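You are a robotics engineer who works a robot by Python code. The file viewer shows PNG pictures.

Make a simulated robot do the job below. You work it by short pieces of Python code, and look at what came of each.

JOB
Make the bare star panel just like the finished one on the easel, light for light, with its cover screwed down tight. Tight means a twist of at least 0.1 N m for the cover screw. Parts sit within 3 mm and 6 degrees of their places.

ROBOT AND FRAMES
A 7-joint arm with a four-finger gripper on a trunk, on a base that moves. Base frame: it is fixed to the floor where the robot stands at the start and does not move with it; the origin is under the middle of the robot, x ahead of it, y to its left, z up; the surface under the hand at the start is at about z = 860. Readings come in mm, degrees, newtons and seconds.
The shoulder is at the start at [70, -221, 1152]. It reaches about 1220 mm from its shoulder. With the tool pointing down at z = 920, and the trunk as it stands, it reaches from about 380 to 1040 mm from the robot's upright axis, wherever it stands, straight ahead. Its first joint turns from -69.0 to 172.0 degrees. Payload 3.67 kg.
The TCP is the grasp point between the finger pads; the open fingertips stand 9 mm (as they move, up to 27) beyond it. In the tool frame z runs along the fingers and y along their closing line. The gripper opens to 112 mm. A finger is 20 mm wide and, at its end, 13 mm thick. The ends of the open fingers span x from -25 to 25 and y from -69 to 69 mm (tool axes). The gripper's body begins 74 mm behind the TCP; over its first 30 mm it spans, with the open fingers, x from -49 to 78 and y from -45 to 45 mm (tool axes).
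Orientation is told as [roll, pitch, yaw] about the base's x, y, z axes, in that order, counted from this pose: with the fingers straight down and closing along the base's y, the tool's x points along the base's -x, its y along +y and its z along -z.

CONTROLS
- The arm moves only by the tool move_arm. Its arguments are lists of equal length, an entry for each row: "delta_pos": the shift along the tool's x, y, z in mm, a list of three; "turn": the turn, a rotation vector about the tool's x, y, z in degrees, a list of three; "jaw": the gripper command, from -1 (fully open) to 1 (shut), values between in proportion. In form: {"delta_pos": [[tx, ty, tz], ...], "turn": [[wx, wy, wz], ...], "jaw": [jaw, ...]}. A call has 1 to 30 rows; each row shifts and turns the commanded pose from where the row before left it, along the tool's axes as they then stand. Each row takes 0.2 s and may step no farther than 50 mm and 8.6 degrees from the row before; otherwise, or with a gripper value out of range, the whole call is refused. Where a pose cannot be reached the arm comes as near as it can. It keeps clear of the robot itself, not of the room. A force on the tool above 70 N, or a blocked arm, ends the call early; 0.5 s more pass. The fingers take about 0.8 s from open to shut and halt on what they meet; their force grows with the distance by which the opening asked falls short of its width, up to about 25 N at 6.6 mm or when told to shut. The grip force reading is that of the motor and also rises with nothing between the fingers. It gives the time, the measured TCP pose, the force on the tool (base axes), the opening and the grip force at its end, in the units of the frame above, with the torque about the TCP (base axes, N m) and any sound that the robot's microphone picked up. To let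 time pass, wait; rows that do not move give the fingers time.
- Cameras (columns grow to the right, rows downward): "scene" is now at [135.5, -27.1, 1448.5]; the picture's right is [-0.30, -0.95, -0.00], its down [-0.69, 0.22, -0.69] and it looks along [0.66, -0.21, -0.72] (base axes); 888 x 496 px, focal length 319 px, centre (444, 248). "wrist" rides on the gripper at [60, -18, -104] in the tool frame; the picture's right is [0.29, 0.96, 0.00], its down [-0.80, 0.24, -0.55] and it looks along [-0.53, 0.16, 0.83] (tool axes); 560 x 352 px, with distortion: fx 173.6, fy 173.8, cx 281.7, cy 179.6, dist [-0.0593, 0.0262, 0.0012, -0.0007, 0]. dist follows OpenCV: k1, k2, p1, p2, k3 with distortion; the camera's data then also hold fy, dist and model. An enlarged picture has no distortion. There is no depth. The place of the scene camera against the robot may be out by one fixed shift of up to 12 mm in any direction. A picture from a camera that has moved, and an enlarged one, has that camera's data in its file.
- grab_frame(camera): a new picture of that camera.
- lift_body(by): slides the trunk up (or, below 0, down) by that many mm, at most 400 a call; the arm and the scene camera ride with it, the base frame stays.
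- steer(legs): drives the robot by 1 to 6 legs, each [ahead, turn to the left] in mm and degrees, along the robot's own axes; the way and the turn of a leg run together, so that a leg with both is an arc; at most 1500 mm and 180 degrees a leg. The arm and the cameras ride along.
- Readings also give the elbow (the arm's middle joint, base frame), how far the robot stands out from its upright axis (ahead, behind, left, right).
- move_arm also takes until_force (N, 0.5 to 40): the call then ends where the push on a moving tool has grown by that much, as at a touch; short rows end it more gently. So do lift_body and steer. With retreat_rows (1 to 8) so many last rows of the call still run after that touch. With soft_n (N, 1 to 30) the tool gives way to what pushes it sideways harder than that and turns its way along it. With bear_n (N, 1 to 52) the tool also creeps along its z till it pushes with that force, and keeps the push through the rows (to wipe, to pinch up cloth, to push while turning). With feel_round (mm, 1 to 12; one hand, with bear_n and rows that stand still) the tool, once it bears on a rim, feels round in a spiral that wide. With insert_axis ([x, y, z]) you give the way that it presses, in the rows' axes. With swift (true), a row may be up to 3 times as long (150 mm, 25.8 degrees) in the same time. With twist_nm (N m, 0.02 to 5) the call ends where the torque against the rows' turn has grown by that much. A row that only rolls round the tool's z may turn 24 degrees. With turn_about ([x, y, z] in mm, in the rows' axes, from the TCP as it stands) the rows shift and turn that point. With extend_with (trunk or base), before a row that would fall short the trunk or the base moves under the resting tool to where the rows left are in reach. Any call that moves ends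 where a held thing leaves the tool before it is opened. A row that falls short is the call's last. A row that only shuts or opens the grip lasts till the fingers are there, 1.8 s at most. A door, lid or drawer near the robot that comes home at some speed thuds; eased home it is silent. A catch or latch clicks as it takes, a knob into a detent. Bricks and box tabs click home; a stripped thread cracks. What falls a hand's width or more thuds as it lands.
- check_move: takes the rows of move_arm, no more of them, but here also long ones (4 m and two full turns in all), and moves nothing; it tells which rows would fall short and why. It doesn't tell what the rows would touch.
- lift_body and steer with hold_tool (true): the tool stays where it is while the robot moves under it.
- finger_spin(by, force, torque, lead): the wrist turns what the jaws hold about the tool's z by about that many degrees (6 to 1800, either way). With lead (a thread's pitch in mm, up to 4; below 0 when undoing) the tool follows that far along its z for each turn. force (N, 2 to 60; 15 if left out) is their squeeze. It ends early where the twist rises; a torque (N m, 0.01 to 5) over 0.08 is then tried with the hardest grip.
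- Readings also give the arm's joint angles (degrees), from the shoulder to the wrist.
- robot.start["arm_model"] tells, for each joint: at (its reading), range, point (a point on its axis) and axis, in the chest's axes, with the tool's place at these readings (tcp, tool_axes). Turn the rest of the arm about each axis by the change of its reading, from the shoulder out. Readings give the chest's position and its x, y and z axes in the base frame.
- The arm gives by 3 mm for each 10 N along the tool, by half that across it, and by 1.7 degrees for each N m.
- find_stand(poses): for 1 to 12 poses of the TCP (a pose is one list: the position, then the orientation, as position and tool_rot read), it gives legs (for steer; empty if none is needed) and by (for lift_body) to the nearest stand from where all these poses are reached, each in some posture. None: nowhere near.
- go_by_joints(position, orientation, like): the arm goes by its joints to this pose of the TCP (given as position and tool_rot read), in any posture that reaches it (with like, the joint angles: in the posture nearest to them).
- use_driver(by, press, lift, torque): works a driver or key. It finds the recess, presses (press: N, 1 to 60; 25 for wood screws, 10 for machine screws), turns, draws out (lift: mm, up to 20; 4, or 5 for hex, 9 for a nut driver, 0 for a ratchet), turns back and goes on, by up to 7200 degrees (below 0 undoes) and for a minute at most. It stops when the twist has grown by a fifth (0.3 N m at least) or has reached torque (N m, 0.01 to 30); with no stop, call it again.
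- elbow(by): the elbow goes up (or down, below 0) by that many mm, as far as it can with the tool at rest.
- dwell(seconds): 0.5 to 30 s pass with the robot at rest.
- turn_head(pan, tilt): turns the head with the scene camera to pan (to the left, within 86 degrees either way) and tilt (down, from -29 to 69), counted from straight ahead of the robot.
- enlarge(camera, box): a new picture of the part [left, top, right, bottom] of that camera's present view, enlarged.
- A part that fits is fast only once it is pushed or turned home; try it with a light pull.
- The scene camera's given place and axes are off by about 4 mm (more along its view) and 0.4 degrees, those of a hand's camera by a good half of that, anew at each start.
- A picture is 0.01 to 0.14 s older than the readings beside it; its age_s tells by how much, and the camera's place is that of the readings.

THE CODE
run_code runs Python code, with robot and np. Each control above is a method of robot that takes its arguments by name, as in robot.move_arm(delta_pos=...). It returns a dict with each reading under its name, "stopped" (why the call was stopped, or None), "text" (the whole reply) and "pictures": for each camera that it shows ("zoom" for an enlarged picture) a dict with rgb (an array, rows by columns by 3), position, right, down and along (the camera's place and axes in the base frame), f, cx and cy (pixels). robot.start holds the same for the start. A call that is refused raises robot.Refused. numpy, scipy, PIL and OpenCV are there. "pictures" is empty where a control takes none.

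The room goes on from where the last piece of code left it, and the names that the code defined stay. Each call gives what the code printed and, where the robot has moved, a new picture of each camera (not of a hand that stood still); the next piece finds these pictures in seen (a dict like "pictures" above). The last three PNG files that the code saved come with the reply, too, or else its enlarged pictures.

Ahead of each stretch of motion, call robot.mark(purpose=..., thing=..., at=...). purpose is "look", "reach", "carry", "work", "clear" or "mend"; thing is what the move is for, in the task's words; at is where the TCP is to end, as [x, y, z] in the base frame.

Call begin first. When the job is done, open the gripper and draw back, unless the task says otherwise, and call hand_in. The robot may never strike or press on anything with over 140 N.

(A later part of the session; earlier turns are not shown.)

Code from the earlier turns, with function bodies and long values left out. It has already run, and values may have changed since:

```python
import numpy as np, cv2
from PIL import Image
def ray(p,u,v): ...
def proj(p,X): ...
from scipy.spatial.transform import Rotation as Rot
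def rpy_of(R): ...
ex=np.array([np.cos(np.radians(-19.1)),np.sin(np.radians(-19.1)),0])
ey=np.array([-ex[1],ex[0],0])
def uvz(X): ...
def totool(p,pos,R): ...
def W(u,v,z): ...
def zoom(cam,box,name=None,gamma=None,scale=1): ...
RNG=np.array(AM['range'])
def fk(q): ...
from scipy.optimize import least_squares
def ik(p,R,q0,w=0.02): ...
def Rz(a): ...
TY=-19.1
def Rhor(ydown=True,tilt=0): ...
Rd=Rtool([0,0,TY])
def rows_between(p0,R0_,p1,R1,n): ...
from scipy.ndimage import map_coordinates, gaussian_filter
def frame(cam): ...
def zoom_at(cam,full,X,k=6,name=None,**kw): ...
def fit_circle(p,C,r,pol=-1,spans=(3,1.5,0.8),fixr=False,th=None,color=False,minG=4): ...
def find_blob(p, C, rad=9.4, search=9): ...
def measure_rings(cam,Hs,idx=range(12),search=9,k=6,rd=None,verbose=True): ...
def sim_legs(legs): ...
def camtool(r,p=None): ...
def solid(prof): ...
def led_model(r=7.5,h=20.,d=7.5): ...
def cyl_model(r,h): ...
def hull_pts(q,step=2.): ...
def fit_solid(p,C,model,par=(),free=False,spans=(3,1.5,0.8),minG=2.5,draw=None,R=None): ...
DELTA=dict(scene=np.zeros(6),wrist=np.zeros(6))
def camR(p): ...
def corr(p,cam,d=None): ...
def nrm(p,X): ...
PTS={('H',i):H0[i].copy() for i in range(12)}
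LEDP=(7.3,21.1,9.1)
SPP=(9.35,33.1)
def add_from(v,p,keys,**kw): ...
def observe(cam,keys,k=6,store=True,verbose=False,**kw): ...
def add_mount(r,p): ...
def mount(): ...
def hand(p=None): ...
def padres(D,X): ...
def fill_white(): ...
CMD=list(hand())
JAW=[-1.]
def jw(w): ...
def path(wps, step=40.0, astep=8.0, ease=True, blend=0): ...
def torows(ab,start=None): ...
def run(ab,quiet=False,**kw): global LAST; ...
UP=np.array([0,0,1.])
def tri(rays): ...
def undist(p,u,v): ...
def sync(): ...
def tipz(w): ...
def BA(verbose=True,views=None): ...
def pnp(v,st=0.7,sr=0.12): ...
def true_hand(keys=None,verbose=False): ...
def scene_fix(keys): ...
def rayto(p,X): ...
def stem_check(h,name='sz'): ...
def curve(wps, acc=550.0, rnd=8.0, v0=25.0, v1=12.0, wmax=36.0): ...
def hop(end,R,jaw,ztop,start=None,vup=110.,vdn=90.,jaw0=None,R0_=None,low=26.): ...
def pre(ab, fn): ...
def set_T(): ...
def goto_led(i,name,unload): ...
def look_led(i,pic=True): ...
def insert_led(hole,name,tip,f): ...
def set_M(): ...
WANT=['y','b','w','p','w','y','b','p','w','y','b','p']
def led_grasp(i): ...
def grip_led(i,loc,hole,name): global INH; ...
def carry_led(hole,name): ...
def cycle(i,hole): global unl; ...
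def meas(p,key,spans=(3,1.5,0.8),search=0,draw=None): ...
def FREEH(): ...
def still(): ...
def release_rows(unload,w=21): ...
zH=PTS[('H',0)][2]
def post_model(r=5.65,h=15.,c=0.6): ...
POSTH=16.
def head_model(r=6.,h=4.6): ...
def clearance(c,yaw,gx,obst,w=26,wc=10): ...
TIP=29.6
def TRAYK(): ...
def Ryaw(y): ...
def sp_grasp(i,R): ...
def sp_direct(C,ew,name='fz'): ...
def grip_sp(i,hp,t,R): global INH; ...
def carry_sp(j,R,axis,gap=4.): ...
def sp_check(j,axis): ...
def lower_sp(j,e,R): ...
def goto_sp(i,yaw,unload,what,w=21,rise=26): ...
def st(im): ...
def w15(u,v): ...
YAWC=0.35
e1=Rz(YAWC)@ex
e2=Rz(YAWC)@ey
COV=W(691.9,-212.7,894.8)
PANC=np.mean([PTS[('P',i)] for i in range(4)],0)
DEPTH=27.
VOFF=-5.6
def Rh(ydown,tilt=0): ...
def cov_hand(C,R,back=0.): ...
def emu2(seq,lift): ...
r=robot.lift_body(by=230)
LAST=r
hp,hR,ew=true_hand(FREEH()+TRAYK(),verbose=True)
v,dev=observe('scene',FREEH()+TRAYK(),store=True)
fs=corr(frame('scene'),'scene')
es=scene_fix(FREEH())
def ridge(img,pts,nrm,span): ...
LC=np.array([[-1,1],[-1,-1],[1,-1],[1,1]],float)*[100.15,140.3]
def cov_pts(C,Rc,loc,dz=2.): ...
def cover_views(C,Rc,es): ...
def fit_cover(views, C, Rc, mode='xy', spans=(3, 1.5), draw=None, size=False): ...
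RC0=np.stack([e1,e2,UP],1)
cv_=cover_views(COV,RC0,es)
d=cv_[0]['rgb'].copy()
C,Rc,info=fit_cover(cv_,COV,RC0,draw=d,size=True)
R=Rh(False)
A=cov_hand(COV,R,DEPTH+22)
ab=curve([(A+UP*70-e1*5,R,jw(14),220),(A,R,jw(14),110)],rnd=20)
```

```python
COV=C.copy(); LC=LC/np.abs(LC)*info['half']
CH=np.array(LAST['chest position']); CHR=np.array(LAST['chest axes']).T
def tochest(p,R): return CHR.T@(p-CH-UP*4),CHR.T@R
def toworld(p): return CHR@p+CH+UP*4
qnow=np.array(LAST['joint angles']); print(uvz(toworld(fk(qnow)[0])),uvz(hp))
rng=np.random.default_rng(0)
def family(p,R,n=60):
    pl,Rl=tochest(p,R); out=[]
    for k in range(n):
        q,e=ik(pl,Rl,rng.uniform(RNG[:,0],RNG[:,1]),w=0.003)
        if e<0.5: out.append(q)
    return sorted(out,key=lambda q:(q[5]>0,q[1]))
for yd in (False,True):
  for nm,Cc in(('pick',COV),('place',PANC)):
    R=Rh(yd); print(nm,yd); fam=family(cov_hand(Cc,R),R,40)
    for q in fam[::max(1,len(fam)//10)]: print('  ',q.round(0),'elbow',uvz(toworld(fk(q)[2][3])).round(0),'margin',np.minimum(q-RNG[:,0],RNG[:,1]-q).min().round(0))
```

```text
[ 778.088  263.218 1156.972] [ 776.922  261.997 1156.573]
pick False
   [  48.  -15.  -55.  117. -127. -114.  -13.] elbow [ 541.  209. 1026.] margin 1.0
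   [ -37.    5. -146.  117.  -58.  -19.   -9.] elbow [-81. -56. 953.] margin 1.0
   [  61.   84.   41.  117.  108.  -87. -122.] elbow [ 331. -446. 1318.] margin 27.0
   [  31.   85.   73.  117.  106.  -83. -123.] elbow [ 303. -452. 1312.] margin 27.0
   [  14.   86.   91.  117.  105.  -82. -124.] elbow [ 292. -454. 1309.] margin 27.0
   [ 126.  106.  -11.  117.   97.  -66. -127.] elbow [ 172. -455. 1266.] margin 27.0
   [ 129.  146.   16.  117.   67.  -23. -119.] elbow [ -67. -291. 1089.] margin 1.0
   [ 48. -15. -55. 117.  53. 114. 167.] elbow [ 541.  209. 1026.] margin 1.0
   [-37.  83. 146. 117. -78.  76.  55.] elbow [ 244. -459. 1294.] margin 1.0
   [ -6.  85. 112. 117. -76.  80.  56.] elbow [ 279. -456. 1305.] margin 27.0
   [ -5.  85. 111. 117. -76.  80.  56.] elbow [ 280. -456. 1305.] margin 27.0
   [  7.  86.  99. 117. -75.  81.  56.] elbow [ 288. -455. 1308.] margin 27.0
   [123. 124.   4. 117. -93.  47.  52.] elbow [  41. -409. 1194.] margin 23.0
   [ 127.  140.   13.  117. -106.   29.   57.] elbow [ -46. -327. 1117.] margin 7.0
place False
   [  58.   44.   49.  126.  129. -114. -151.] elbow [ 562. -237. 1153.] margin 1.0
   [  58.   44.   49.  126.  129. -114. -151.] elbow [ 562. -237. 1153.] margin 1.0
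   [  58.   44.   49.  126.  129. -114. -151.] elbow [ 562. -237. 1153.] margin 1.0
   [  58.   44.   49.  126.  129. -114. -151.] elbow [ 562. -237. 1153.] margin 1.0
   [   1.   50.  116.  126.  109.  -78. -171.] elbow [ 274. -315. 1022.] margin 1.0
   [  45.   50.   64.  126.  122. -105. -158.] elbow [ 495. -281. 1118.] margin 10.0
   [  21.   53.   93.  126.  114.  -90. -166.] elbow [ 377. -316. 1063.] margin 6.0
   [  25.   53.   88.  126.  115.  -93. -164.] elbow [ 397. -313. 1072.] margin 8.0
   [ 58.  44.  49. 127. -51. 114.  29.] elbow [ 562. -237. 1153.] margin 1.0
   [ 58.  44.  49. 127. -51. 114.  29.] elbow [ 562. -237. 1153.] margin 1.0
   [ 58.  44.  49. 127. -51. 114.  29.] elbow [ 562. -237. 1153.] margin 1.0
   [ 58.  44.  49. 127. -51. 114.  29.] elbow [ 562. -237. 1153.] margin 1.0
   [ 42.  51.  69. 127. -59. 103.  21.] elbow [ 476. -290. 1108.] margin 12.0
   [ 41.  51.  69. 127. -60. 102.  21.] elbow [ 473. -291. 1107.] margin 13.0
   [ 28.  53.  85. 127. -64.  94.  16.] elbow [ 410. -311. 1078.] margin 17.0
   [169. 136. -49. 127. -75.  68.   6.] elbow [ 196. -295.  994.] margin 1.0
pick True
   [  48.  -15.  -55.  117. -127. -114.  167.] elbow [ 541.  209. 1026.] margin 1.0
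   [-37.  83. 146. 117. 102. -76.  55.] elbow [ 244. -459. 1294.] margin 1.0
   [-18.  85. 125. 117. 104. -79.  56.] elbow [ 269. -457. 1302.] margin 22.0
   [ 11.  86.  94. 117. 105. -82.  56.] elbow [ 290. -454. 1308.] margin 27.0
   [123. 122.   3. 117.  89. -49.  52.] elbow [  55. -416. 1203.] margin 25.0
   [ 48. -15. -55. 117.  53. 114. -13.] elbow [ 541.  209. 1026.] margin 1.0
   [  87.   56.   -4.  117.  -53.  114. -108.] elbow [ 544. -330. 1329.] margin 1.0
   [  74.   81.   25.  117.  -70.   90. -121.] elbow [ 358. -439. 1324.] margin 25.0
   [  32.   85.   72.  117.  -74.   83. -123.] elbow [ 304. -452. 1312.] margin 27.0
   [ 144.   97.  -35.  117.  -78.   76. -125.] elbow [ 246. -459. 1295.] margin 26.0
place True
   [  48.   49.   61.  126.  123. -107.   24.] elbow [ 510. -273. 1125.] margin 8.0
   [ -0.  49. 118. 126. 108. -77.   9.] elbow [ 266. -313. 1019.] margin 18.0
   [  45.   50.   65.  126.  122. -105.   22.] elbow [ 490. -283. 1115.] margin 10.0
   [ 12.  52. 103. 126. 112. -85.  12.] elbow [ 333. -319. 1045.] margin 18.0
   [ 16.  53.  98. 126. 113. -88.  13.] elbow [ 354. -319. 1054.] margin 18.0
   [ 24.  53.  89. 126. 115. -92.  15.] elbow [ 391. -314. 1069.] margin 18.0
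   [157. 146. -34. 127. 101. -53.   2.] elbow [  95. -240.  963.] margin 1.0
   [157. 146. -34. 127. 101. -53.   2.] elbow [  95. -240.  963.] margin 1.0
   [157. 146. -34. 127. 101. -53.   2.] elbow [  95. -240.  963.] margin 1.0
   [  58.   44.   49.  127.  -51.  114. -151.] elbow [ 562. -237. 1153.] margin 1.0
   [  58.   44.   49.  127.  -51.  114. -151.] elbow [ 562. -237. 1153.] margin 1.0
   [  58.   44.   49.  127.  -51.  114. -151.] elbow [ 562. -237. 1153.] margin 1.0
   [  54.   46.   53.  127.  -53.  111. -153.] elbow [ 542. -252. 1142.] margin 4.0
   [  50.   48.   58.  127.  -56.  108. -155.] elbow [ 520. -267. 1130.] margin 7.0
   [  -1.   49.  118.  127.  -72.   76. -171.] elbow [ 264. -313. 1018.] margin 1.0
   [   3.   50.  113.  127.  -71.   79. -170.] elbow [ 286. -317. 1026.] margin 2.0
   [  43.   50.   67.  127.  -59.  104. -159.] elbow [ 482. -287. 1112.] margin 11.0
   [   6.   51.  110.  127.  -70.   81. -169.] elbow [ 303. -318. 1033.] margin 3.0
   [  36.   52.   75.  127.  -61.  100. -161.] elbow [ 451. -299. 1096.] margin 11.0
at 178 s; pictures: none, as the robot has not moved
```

```python
R=Rh(False); A=cov_hand(COV,R,DEPTH+22)+UP*55
for q0 in ([80,75,20,117,-70,90,58],[60,82,41,117,-72,87,58]):
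    qT,e=ik(*tochest(A,R),np.array(q0,float),w=0.05); print(qT.round(1),e)
    for t in np.linspace(0,1,11):
        q=qnow+(qT-qnow)*t; p,Rr,pts,_=fk(q); p=toworld(p); Rr=CHR@Rr
        print(round(t,1),'tip',uvz(p+Rr@[0,0,30]).round(0),'cam',uvz(p+Rr@[75,-18,-104]).round(0),'wrist',uvz(toworld(pts[5])).round(0),'elbow',uvz(toworld(pts[3])).round(0))
```

```text
[101.9  72.8 -12.1 125.1 -68.4 103.5  61.1] 0.06658454129139546
0.0 tip [ 778.  263. 1127.] cam [ 722.  210. 1261.] wrist [ 777.  263. 1378.] elbow [ 602.  -63. 1685.]
0.1 tip [ 795.  250. 1076.] cam [ 727.  178. 1195.] wrist [ 785.  196. 1322.] elbow [ 611. -107. 1652.]
0.2 tip [ 806.  230. 1034.] cam [ 724.  147. 1135.] wrist [ 779.  130. 1263.] elbow [ 613. -150. 1617.]
0.3 tip [813. 202. 999.] cam [ 714.  116. 1081.] wrist [ 759.   67. 1204.] elbow [ 609. -192. 1581.]
0.4 tip [813. 164. 971.] cam [ 696.   84. 1034.] wrist [ 726.    7. 1148.] elbow [ 599. -232. 1546.]
0.5 tip [805. 115. 950.] cam [672.  50. 995.] wrist [ 681.  -49. 1095.] elbow [ 583. -270. 1511.]
0.6 tip [786.  57. 936.] cam [641.  13. 965.] wrist [ 624.  -98. 1048.] elbow [ 560. -306. 1478.]
0.7 tip [754.  -8. 927.] cam [602. -26. 942.] wrist [ 557. -141. 1009.] elbow [ 532. -339. 1448.]
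0.8 tip [709. -79. 926.] cam [555. -66. 929.] wrist [ 483. -176.  979.] elbow [ 499. -368. 1420.]
0.9 tip [ 647. -151.  933.] cam [ 499. -106.  926.] wrist [ 403. -203.  959.] elbow [ 461. -395. 1397.]
1.0 tip [ 571. -219.  950.] cam [ 436. -145.  932.] wrist [ 319. -221.  950.] elbow [ 419. -417. 1377.]
[ 59.9  93.   42.2 125.1 -78.1  83.4  55.1] 0.012231443783750991
0.0 tip [ 778.  263. 1127.] cam [ 722.  210. 1261.] wrist [ 777.  263. 1378.] elbow [ 602.  -63. 1685.]
0.1 tip [ 775.  279. 1067.] cam [ 716.  199. 1185.] wrist [ 779.  215. 1310.] elbow [ 625. -119. 1621.]
0.2 tip [ 771.  286. 1021.] cam [ 703.  188. 1118.] wrist [ 768.  164. 1241.] elbow [ 631. -174. 1554.]
0.3 tip [769. 279. 985.] cam [ 685.  173. 1061.] wrist [ 745.  113. 1173.] elbow [ 621. -227. 1490.]
0.4 tip [767. 253. 958.] cam [ 664.  153. 1014.] wrist [ 710.   62. 1110.] elbow [ 595. -277. 1432.]
0.5 tip [763. 208. 935.] cam [640. 124. 975.] wrist [ 663.   10. 1054.] elbow [ 555. -323. 1384.]
0.6 tip [752. 144. 918.] cam [612.  85. 945.] wrist [ 606.  -40. 1008.] elbow [ 504. -365. 1348.]
0.7 tip [730.  63. 907.] cam [578.  37. 924.] wrist [541. -90. 973.] elbow [ 445. -401. 1327.]
0.8 tip [692. -29. 906.] cam [538. -20. 913.] wrist [ 470. -136.  951.] elbow [ 382. -430. 1322.]
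0.9 tip [ 639. -125.  919.] cam [491. -82. 915.] wrist [ 395. -180.  943.] elbow [ 318. -451. 1334.]
1.0 tip [ 571. -219.  950.] cam [ 436. -145.  932.] wrist [ 319. -221.  950.] elbow [ 258. -464. 1361.]
at 178 s; pictures: none, as the robot has not moved
```

```python
HP=np.array([[x,y,z] for x in(-25,25) for y in(-28,28) for z in(30,-20)]+[[x,y,z] for x in(-49,78) for y in(-45,45) for z in(-74,-125)])
def sweep(qa,qb,verbose=False):
    m=9e9
    for t in np.linspace(0,1,21):
        p,Rr,pts,_=fk(qa+(qb-qa)*t); Xw=toworld(p)+HP@(CHR@Rr).T; U=np.array([uvz(x) for x in Xw]); over=U[:,0]>545
        if over.any(): m=min(m,U[over,2].min())
        if verbose and round(t*20)%2==0: print(round(t,1),'tip',U[:8:2].mean(0).round(0),'minz',U[:,2].min().round(0),'maxu',U[:,0].max().round(0),'elbow',uvz(toworld(pts[3])).round(0))
    return m
for dz in (90,110,130,150):
  for q0 in ([95,75,0,130,-70,100,60],[70,85,30,130,-75,90,58]):
    A=cov_hand(COV,R,DEPTH+22)+UP*dz; qT,e=ik(*tochest(A,R),np.array(q0,float),w=0.05); print(dz,qT.round(0),round(e,2),'min z over table',round(sweep(qnow,qT)))
```

```text
90 [109.  67. -22. 129. -66. 108.  63.] 0.03 min z over table 917
90 [ 69. 100.  38. 129. -80.  76.  54.] 0.03 min z over table 910
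110 [112.  64. -26. 131. -65. 111.  65.] 0.04 min z over table 927
110 [ 67. 103.  41. 131. -80.  73.  53.] 0.03 min z over table 923
130 [114.  61. -29. 133. -64. 112.  66.] 0.04 min z over table 935
130 [ 66. 106.  44. 133. -80.  71.  53.] 0.03 min z over table 935
150 [117.  59. -33. 135. -63. 114.  67.] 0.04 min z over table 943
150 [ 65. 108.  47. 135. -80.  68.  52.] 0.04 min z over table 946
at 178 s; pictures: none, as the robot has not moved
```

```python
A=cov_hand(COV,R,DEPTH+22)+UP*170; qT,e=ik(*tochest(A,R),np.array([85,95,18,137,-76,85,57.]),w=0.05); print(qT.round(1),e,sweep(qnow,qT,True))
assert sweep(qnow,qT)>950
robot.mark(purpose='reach',thing='cover',at=[float(x) for x in cov_hand(COV,R)])
r=robot.go_by_joints(position=[float(x) for x in A],orientation=[float(x) for x in rpy_of(R)],like=[float(x) for x in qT]); LAST=r; print(r['text'])
hp,hR=hand(); print(uvz(hp-A),uvz(np.degrees(Rot.from_matrix(hR@R.T).as_rotvec())))
CMD[0],CMD[1]=A.copy(),R.copy()
```

```text
0.0 tip [ 778.  263. 1127.] minz 1127.0 maxu 843.0 elbow [ 602.  -63. 1685.]
0.1 tip [ 771.  262. 1081.] minz 1072.0 maxu 837.0 elbow [ 614. -138. 1626.]
0.2 tip [ 763.  256. 1047.] minz 1031.0 maxu 823.0 elbow [ 607. -210. 1563.]
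0.3 tip [ 757.  240. 1023.] minz 1002.0 maxu 803.0 elbow [ 581. -276. 1502.]
0.4 tip [ 751.  210. 1008.] minz 983.0 maxu 778.0 elbow [ 537. -334. 1447.]
0.5 tip [745. 165. 999.] minz 972.0 maxu 770.0 elbow [ 478. -384. 1403.]
0.6 tip [734. 105. 996.] minz 968.0 maxu 758.0 elbow [ 406. -423. 1372.]
0.7 tip [713.  32. 998.] minz 971.0 maxu 734.0 elbow [ 326. -451. 1356.]
0.8 tip [ 680.  -51. 1009.] minz 981.0 maxu 696.0 elbow [ 241. -466. 1357.]
0.9 tip [ 633. -137. 1030.] minz 994.0 maxu 641.0 elbow [ 156. -467. 1375.]
1.0 tip [ 571. -219. 1065.] minz 1020.0 maxu 571.0 elbow [  77. -455. 1409.]
[ 74.5 114.6  43.4 136.8 -80.4  60.2  51. ] 0.04410032303394803 967.9485768255687
time_s: 184.6
position: [440.3, -383.9, 1063.8]
tool_rot: [90.1, 0.0, -108.6]
wrist_force: [1.3, 0.7, 0.5]
torque: [0.04, 0.0, 0.02]
gripper_width: 28.0
grasp_force: 0.0
joint angles: [75.9, 114.5, 42.1, 136.4, -80.8, 60.1, 51.0]
elbow: [-79.8, -452.8, 1403.5]
trunk travel left (down, up): [-830.0, 10.0]
robot x, y, heading: [171.9, 217.0, -10.1]
stands out: [402.0, 280.0, 300.0, 799.0]
chest position: [171.1, 216.7, 1385.9]
chest axes: [[0.9841, -0.1778, -0.0004], [0.1778, 0.9841, 0.0008], [0.0003, -0.0008, 1.0]]
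head pan, tilt: [-17.5, 46.3]
[-0.49  0.31 -1.11] [ 0.108 -0.232  0.098]
at 185 s; pictures: scene, wrist
```

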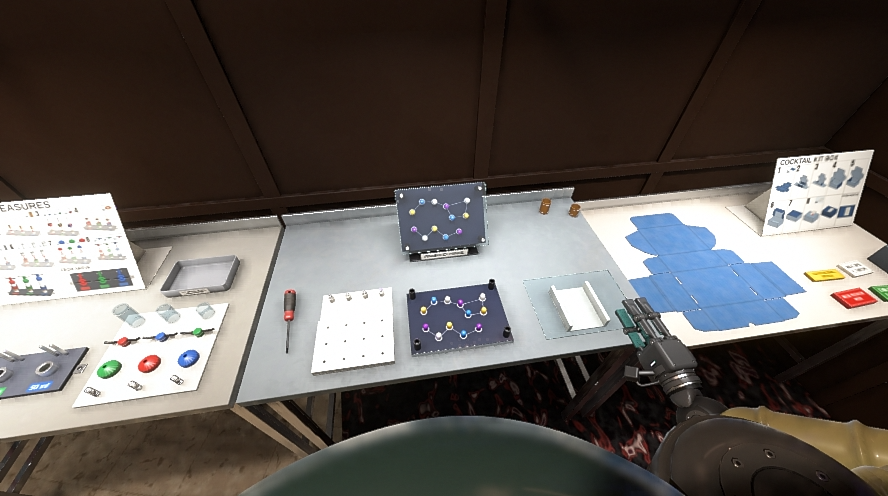

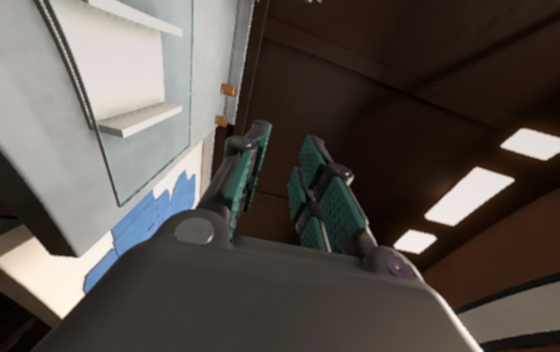

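```python
seq=[(cov_hand(COV,R,DEPTH+10),R,4),(cov_hand(COV,R),R,1),(cov_hand(COV,R)+UP*45,R,2),(cov_hand(PANC,R)+UP*30,R,8),(cov_hand(PANC,R),R,1),(cov_hand(PANC,R,40),R,2)]
c=emu2(seq,0); print(c); assert 'every row' in c
B=cov_hand(COV,R,DEPTH+10)+UP*0.8
ab=curve([(B+UP*45-e1*8,R,jw(13),200),(B+UP*12-e1*3,R,jw(13),90),(B,R,jw(13),50)])
r=run(ab); print(r['joint angles'],r['elbow'])
hp,hR=hand(); fw=corr(frame('wrist'),'wrist')
fz=zoom('wrist',[230,90,350,200],'fz',gamma=0.6,scale=2); q=totool(corr(fz,'wrist'),hp,hR)
fs=corr(frame('scene'),'scene'); sz=zoom_at('scene',fs,hp,7,'sz',gamma=0.7)
im=cv2.resize(fz['rgb'],None,fx=2,fy=2,interpolation=cv2.INTER_CUBIC); im=(255*(im/255.)**0.6).astype(np.uint8); qq=corr(fz,'wrist')
for dz,col in((2,(255,0,0)),(-2,(255,255,0))):
    for a in proj(qq,cov_pts(COV,RC0,np.c_[np.full(40,-100.),np.linspace(-140,40,40)],dz)): cv2.circle(im,(int(a[0]*2+.5),int(a[1]*2+.5)),1,col,-1)
Image.fromarray(im).save('fz.png')
```

```text
every row is in reach
t=186.8 uvz=[ 552.53 -219.05  893.91] err=[ 0.01  0.22 -1.69] rot=[ 0.13 -0.31 -0.2 ] F=[0.5 1.  0.6] T=[-0.03 -0.   -0.03] w=12.3 g=0.0 stop=None
    ["joints allow a turn about the tool's z of: [110.0, -240.0]"]
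[76.1, 79.3, 18.6, 118.3, -71.5, 95.7, 59.4] [204.1, -531.0, 1319.1]
at 187 s; pictures: scene, wrist, sz.png, fz.png
```

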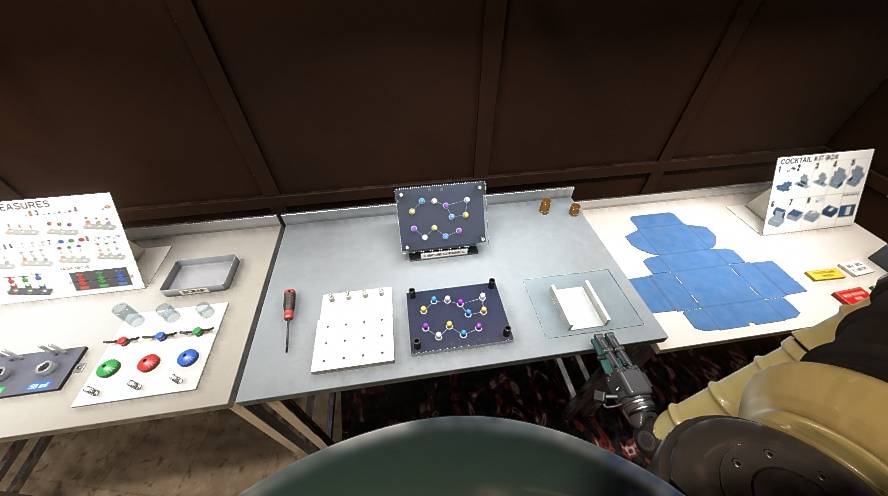

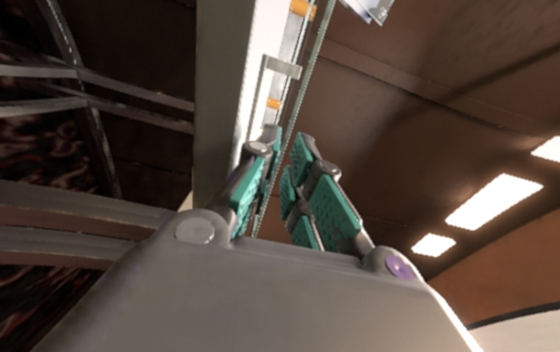

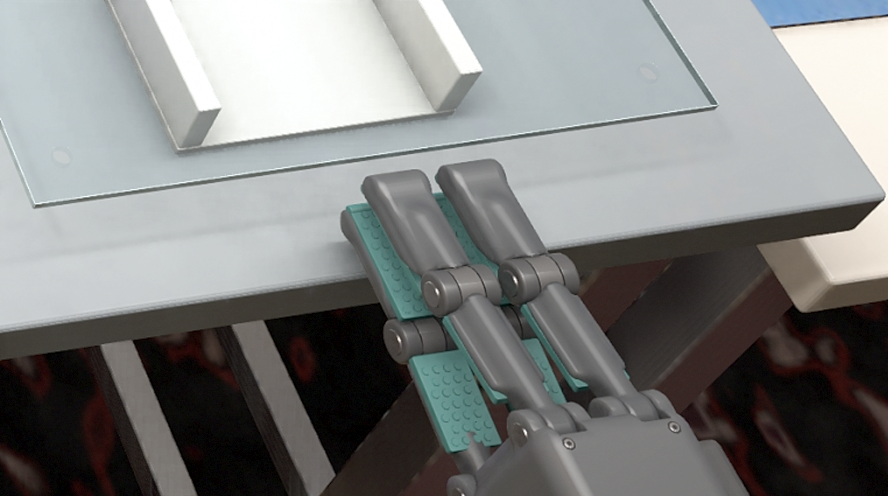

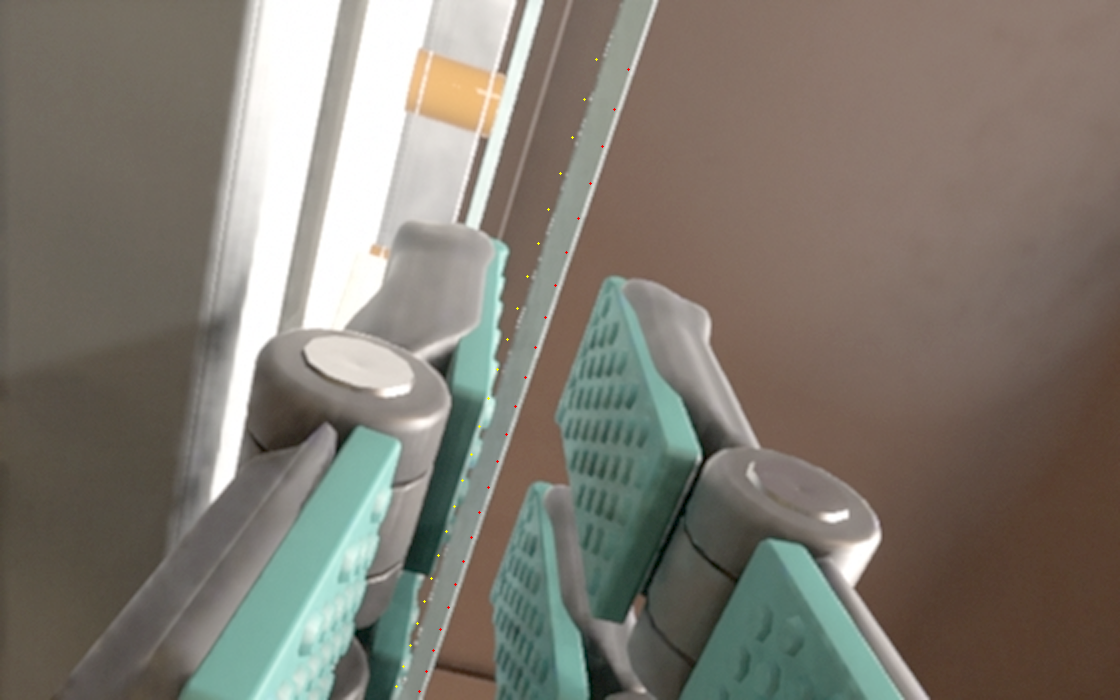

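```python
p0=CMD[0]+UP*2.2
r=run([(p0+e1*x,R,JAW[0]) for x in (2,6,11,16,21,26,30,34,36.5)],until_force=4)
hp,hR=hand()
def edge_overlay(C,Rc,name='fz'):
    fz=zoom('wrist',[230,70,350,190]); im=cv2.resize(fz['rgb'],None,fx=2,fy=2,interpolation=cv2.INTER_CUBIC); im=(255*(im/255.)**0.6).astype(np.uint8); qq=corr(fz,'wrist')
    for dz,col in((2,(255,0,0)),(-2,(255,255,0))):
        for a in proj(qq,cov_pts(C,Rc,np.c_[np.full(40,-100.),np.linspace(-140,60,40)],dz)): cv2.circle(im,(int(a[0]*2+.5),int(a[1]*2+.5)),1,col,-1)
    Image.fromarray(im).save(name+'.png')
edge_overlay(COV,RC0)
sz=zoom_at('scene',corr(frame('scene'),'scene'),hp,7,'sz',gamma=0.7)
```

```text
t=189.0 uvz=[ 587.65 -219.26  897.27] err=[-1.37 -0.22 -0.53] rot=[ 0.15 -0.24 -0.26] F=[-0.1  0.2  0.7] T=[0.02 0.02 0.06] w=12.3 g=0.0 stop=None
    ["joints allow a turn about the tool's z of: [110.0, -240.0]"]
at 189 s; pictures: scene, wrist, fz.png, sz.png
```

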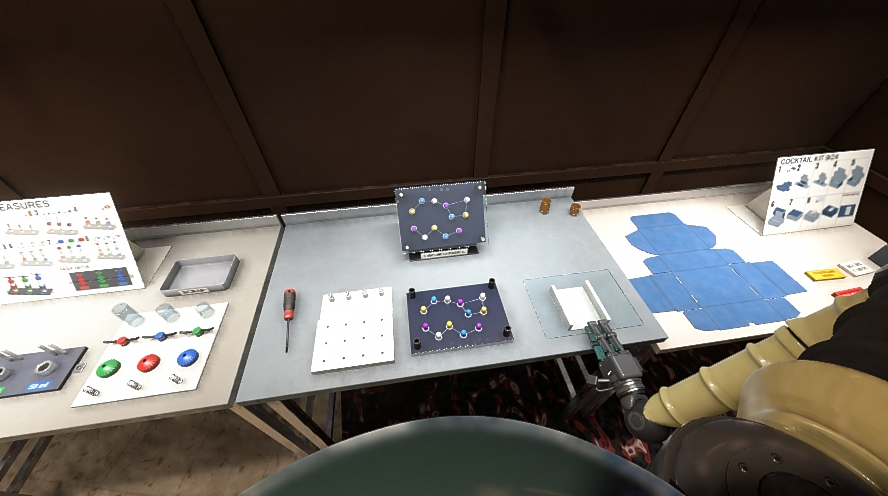

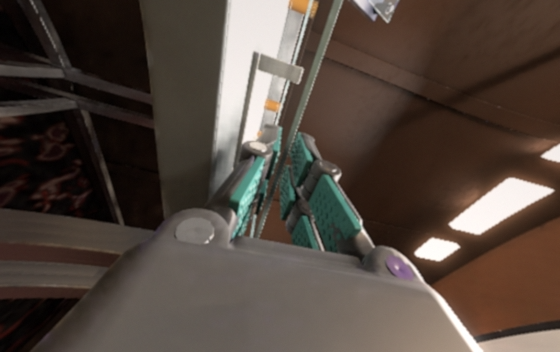

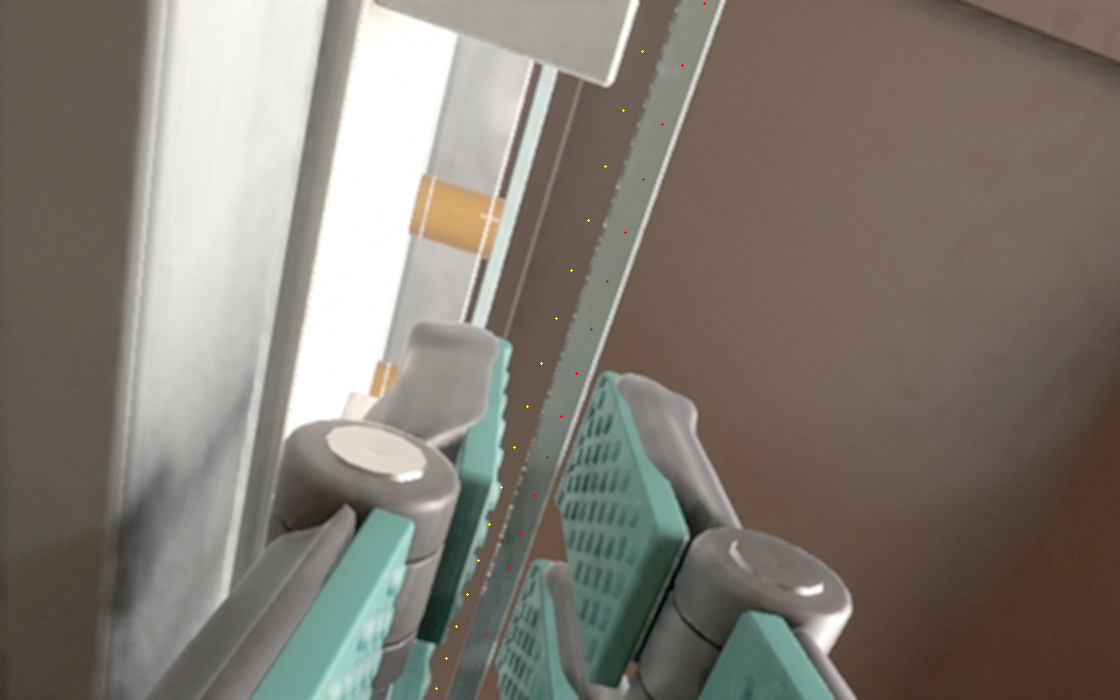

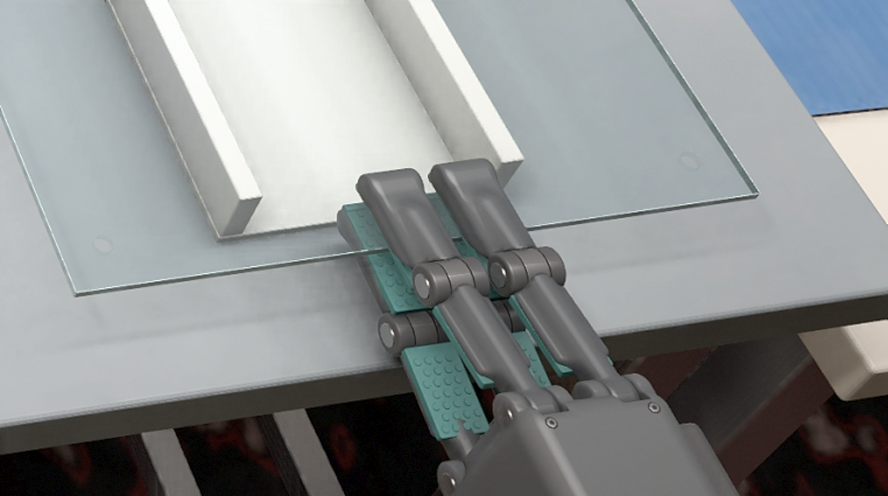

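```python
p0=CMD[0]-UP*0.5
r=run([(p0,R,1.),(p0,R,1.)])
robot.mark(purpose='carry',thing='cover',at=[float(x) for x in cov_hand(PANC,R)])
r=run([(p0+UP*z,R,1.) for z in (2,6,12,19,26,32,36,38)])
hp,hR=hand(); es=scene_fix(FREEH())
sz=zoom_at('scene',corr(frame('scene'),'scene'),COV+UP*38,5,'sz',gamma=0.8)
edge_overlay(COV+UP*38,RC0)
```

```text
t=189.8 uvz=[ 589.   -217.99  896.15] err=[-0.02  1.05 -1.15] rot=[ 0.07 -0.24 -0.09] F=[ 0.1  0.1 -0.3] T=[-0.1   0.01  0.07] w=3.8 g=23.5 stop=None
    ["joints allow a turn about the tool's z of: [110.0, -240.0]"]
t=192.0 uvz=[ 588.1  -218.52  932.55] err=[-0.92  0.52 -2.75] rot=[ 0.01 -0.21 -0.18] F=[ 0.1  0.  -2.1] T=[-0.02  0.25 -0.01] w=3.8 g=23.0 stop=None
    ["joints allow a turn about the tool's z of: [110.0, -240.0]"]
at 192 s; pictures: scene, wrist, sz.png, fz.png
```

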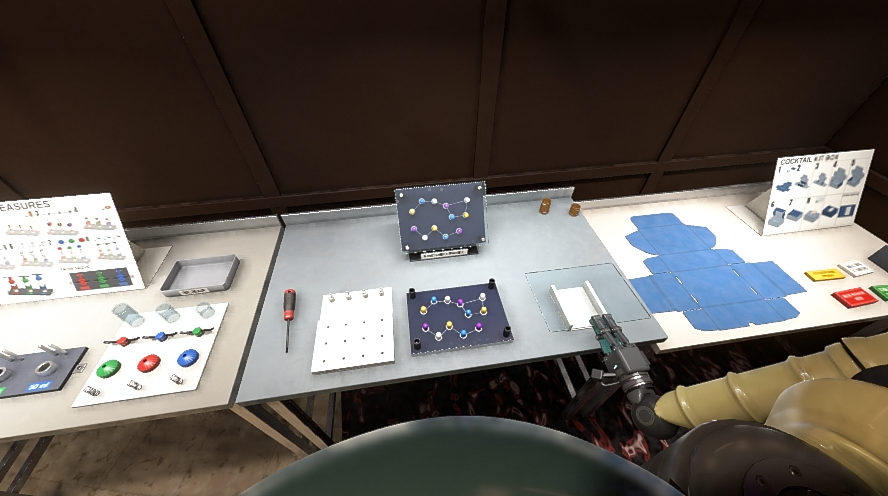

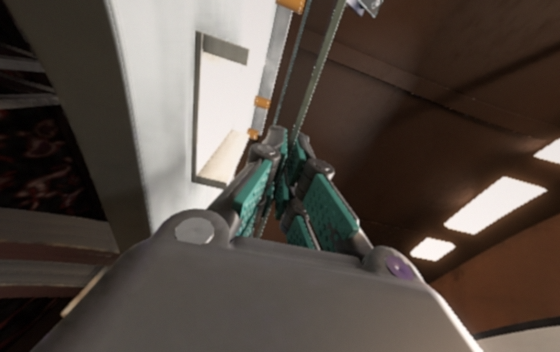

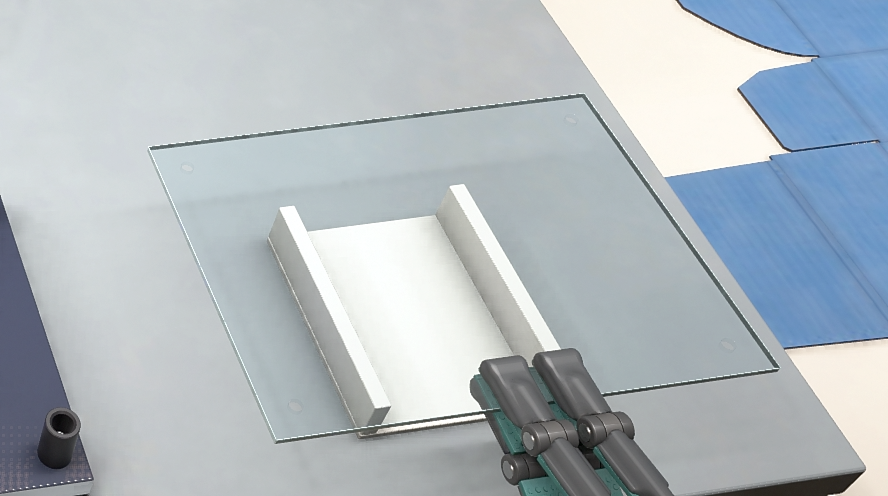

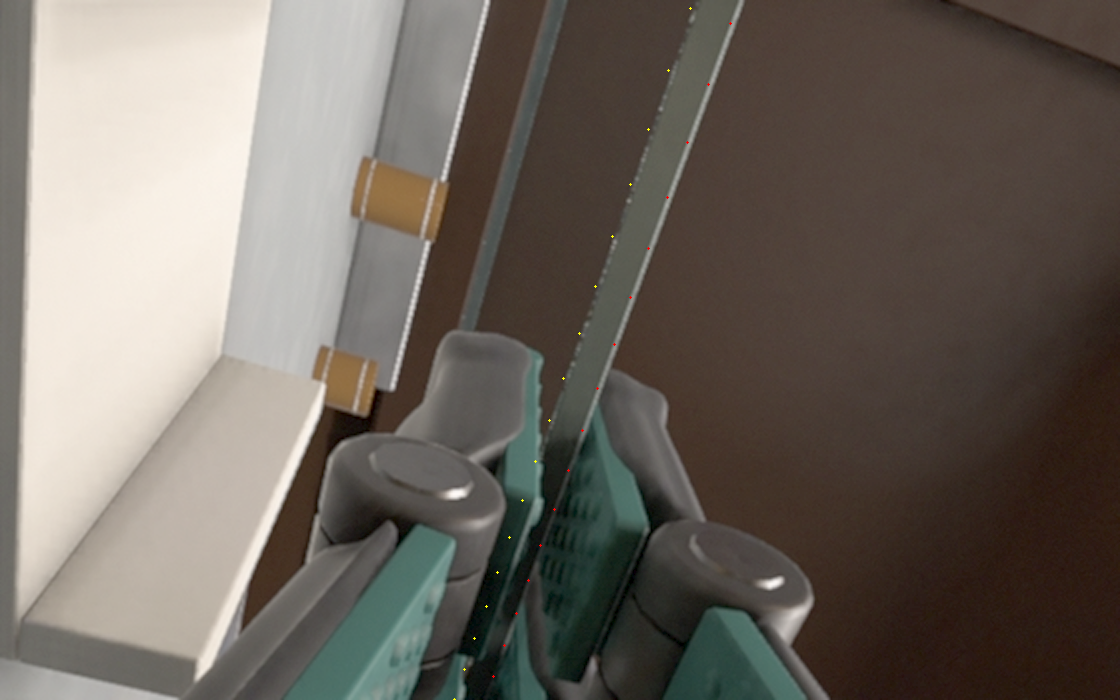

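```python
fzc=zoom('wrist',[230,70,350,190]); qq=corr(fzc,'wrist')
def hitu(q,u,v,U):
    o,d=ray(q,u,v); return o+d*((U-o@e1)/(d@e1))
cu=COV@e1
for uv in [(556,5),(510,170),(469,320)]: print('far',uvz(hitu(qq,uv[0]/2,uv[1]/2,cu+100)))
for uv in [(719,5),(655,170),(575,400)]: print('near',uvz(hitu(qq,uv[0]/2,uv[1]/2,cu-100)))
C0=COV+UP*37; R0c=Rot.from_rotvec(e2*np.radians(0.6)).as_matrix()@RC0
cv_=cover_views(C0,R0c,es); d=cv_[0]['rgb'].copy()
C,Rc,info=fit_cover(cv_,C0,R0c,mode='full',spans=(6,3,1.5),draw=d); print(uvz(C),uvz(np.degrees(Rot.from_matrix(Rc@RC0.T).as_rotvec())),info); print([uvz(x).round(1) for x in cov_pts(C,Rc,LC,0)])
Image.fromarray(d).save('d.png')
```

```text
far [ 791.74  -156.017  928.583]
far [ 791.991 -197.108  928.547]
far [ 792.258 -240.91   928.748]
near [ 591.714 -152.458  933.267]
near [ 591.803 -166.896  932.753]
near [ 591.952 -191.329  932.858]
[ 691.328 -213.372  929.941] [-0.113  1.402 -0.011] {'n': [70, 138, 0, 133], 'tot': 342, 'rms': 0.030911803218211516, 'half': array([100.203, 140.365])}
[array([590.3, -73.6, 932.1]), array([ 592. , -354.3,  932.6]), array([ 792.3, -353.1,  927.7]), array([790.7, -72.4, 927.2])]
at 192 s; pictures: d.png
```

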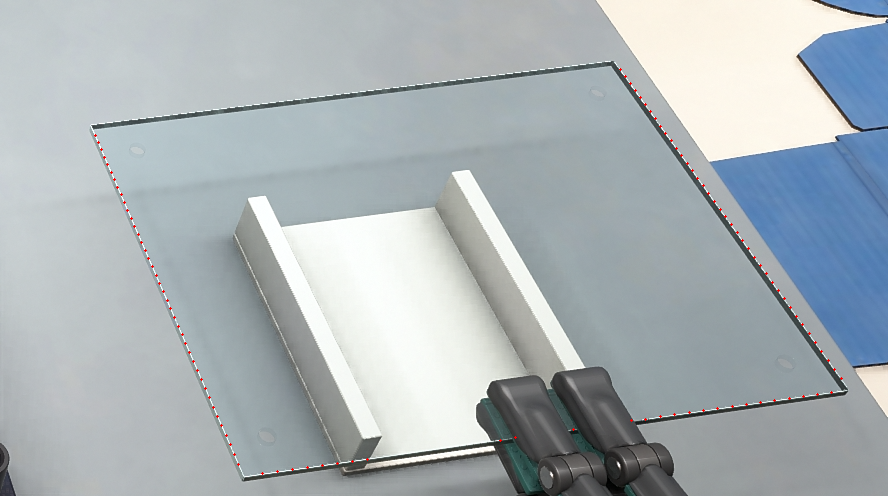

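```python
Cc=C+UP*0.3; Rcc=Rot.from_rotvec(e2*np.radians(-0.1)).as_matrix()@Rc
def cmd_for(Cn,Rn,Ct,Rt):
    D=Rt@Rn.T; return Ct+D@(CMD[0]-Cn),D@CMD[1]
P_=np.array([PTS[('P',i)] for i in range(4)]); dv=(P_[0]+P_[3]-P_[1]-P_[2]); du=(P_[2]+P_[3]-P_[0]-P_[1])
yawP=np.degrees(np.arctan2(dv[1],dv[0]))-90; print(yawP-TY,np.degrees(np.arctan2(du[1],du[0]))-TY)
RP=Rz(yawP)
pT,RT=cmd_for(Cc,Rcc,PANC+UP*5,RP); s=CMD[0].copy()
ab=curve([(s+UP*9+e2*25,RT,1.,70),(np.r_[(pT-e2*25)[:2],s[2]+9],RT,1.,130),(pT+UP*12,RT,1.,70),(pT,RT,1.,30)],acc=200,rnd=10,v0=15,v1=8)
c=robot.check_move(**torows(ab))['text']; print(len(ab),c); assert 'every row' in c and len(ab)<=30
r=run(ab); print(r['joint angles'],r['elbow'])
es=scene_fix(FREEH()); print(es)
cv_=cover_views(PANC+UP*5,RP,es); d=cv_[0]['rgb'].copy()
C,Rc,info=fit_cover(cv_,PANC+UP*5,RP,mode='full',spans=(4,2,1.5),draw=d); print(uvz(C-PANC),uvz(np.degrees(Rot.from_matrix(Rc@RP.T).as_rotvec())),info)
Image.fromarray(d).save('d.png')
```

```text
0.34917947560530394 0.3428693548501265
21 every row is in reach
t=196.6 uvz=[605.14 143.37 916.89] err=[-2.2   1.38 -1.84] rot=[-0.02  0.02  0.11] F=[-0.6  0.1 -1.8] T=[-0.02  0.29  0.01] w=3.8 g=22.5 stop=None
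    ["joints allow a turn about the tool's z of: [160.0, -200.0]"]
[44.8, 49.9, 64.9, 126.5, -59.4, 105.0, 21.9] [374.5, -425.7, 1112.0]
[ 0.    -0.002  0.028  0.001  0.002  0.001]
[-1.12   0.985  5.55 ] [0.158 0.148 0.34 ] {'n': [92, 108, 122, 108], 'tot': 433, 'rms': 0.04448277917883664, 'half': array([100.203, 140.365])}
at 197 s; pictures: scene, wrist, d.png
```

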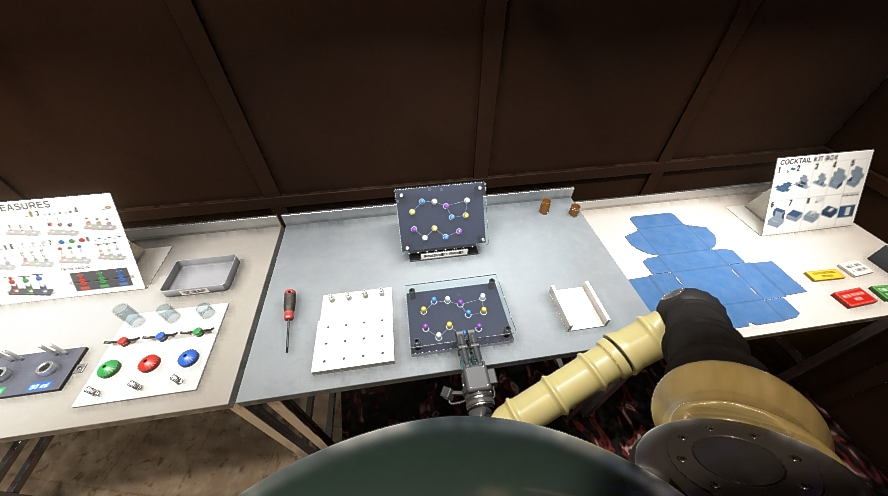

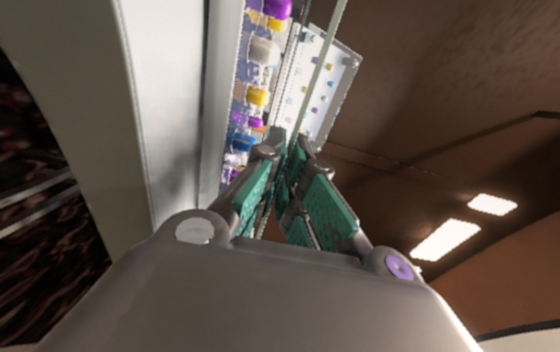

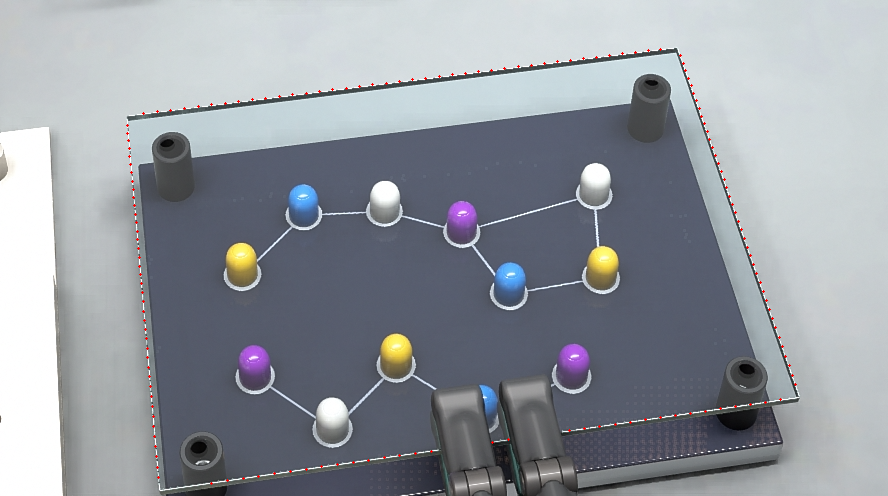

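```python
def cov_measure(C0,R0_,mode='full',name='d'):
    es=scene_fix(FREEH()); cv_=cover_views(C0,R0_,es); d=cv_[0]['rgb'].copy()
    C,Rc,info=fit_cover(cv_,C0,R0_,mode=mode,spans=(3,1.5,1.5),draw=d); print('cover-panel',uvz(C-PANC).round(2),'rot',uvz(np.degrees(Rot.from_matrix(Rc@RP.T).as_rotvec())).round(2),info['n'],round(info['rms'],3))
    hl=np.sign(LC)*[82,122.05]; print('holes-posts',[uvz(a-b)[:2].round(2) for a,b in zip(cov_pts(C,Rc,hl,0),P_)])
    return C,Rc
def lerp_rows(pT,RT,fr,frz=None,j=None):
    s,Rs_=CMD[0].copy(),CMD[1].copy(); rv=Rot.from_matrix(Rs_.T@RT).as_rotvec(); d=pT-s; frz=frz or fr
    return [(s+d*[a,a,b],Rs_@Rot.from_rotvec(rv*a).as_matrix(),JAW[0] if j is None else j) for a,b in zip(fr,frz)]
pT,RT=cmd_for(C,Rc,PANC+UP*1.5,RP)
r=run(lerp_rows(pT,RT,[.5,.9,1,1],[.2,.5,.8,1]))
C,Rc=cov_measure(PANC+UP*1.5,RP)
```

```text
t=197.5 uvz=[607.05 141.26 913.84] err=[-1.37 -0.35 -0.6 ] rot=[0.13 0.2  0.07] F=[-0.8 -0.5 -3.7] T=[ 0.    0.24 -0.01] w=3.8 g=23.1 stop=None
    ["joints allow a turn about the tool's z of: [160.0, -200.0]"]
cover-panel [ 0.95 -0.88  1.62] rot [ 0.07  0.1  -0.13] [97, 111, 119, 109] 0.051
holes-posts [array([ 1.19, -0.76]), array([ 0.67, -0.65]), array([ 0.69, -1.04]), array([ 1.24, -1.05])]
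at 198 s; pictures: scene, wrist, 2449_zoom.png, 2450_zoom.png, 2451_zoom.png
```

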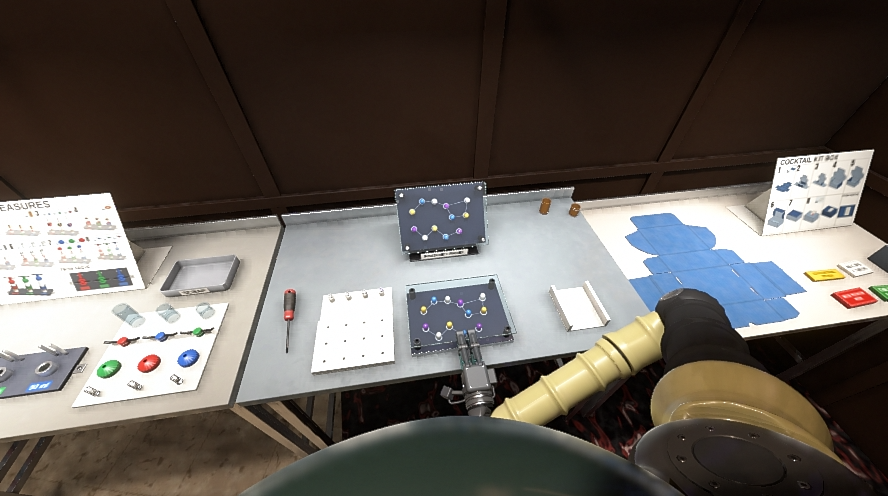

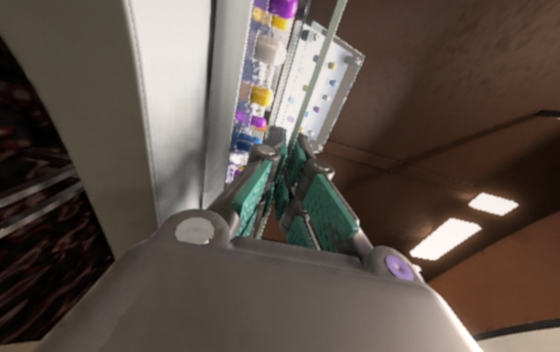

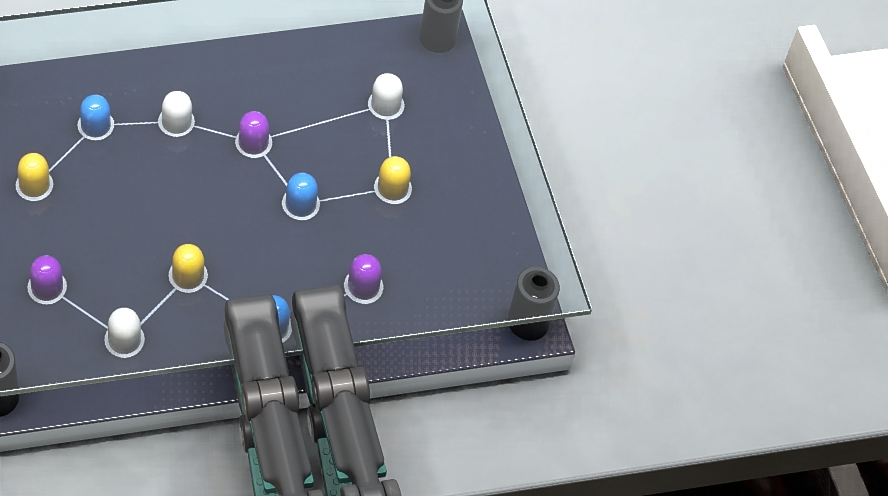

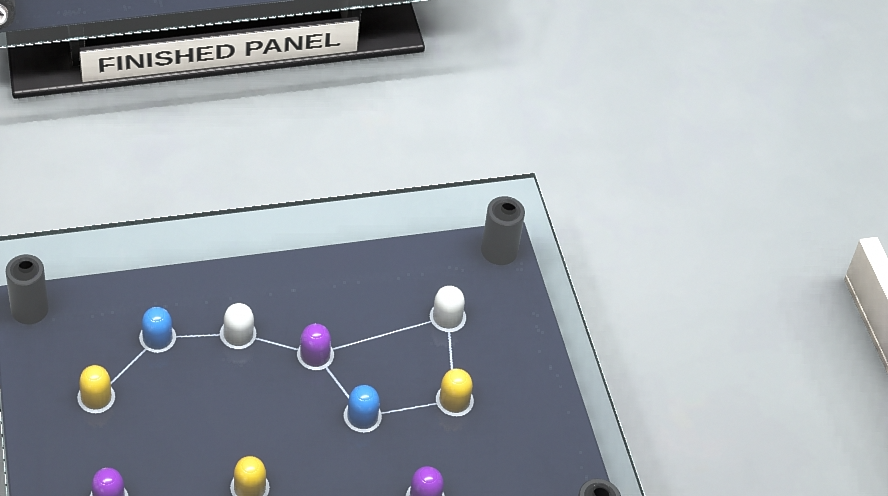

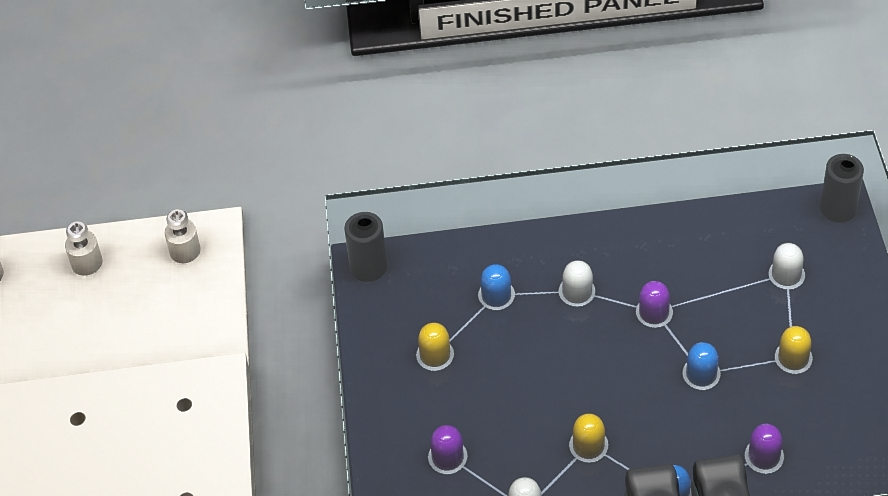

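```python
pT,RT=cmd_for(C,Rc,PANC+UP*0.8,RP)
r=run(lerp_rows(pT,RT,[.5,.8,.8],[.4,.8,1]))
C,Rc=cov_measure(PANC+UP*0.8,RP)
Image.fromarray(np.zeros((8,8,3),np.uint8)).save('x.png')
```

```text
t=198.2 uvz=[606.89 144.06 911.65] err=[-0.78  1.93 -1.79] rot=[ 0.13 -0.03  0.07] F=[ 0.9  0.3 -1.3] T=[-0.02  0.21 -0.01] w=3.8 g=22.6 stop=None
    ["joints allow a turn about the tool's z of: [160.0, -200.0]"]
cover-panel [-0.51  0.94  1.04] rot [ 0.   -0.2  -0.14] [93, 88, 119, 108] 0.041
holes-posts [array([-0.25,  1.07]), array([-0.81,  1.17]), array([-0.79,  0.75]), array([-0.19,  0.75])]
at 198 s; pictures: scene, wrist, x.png
```

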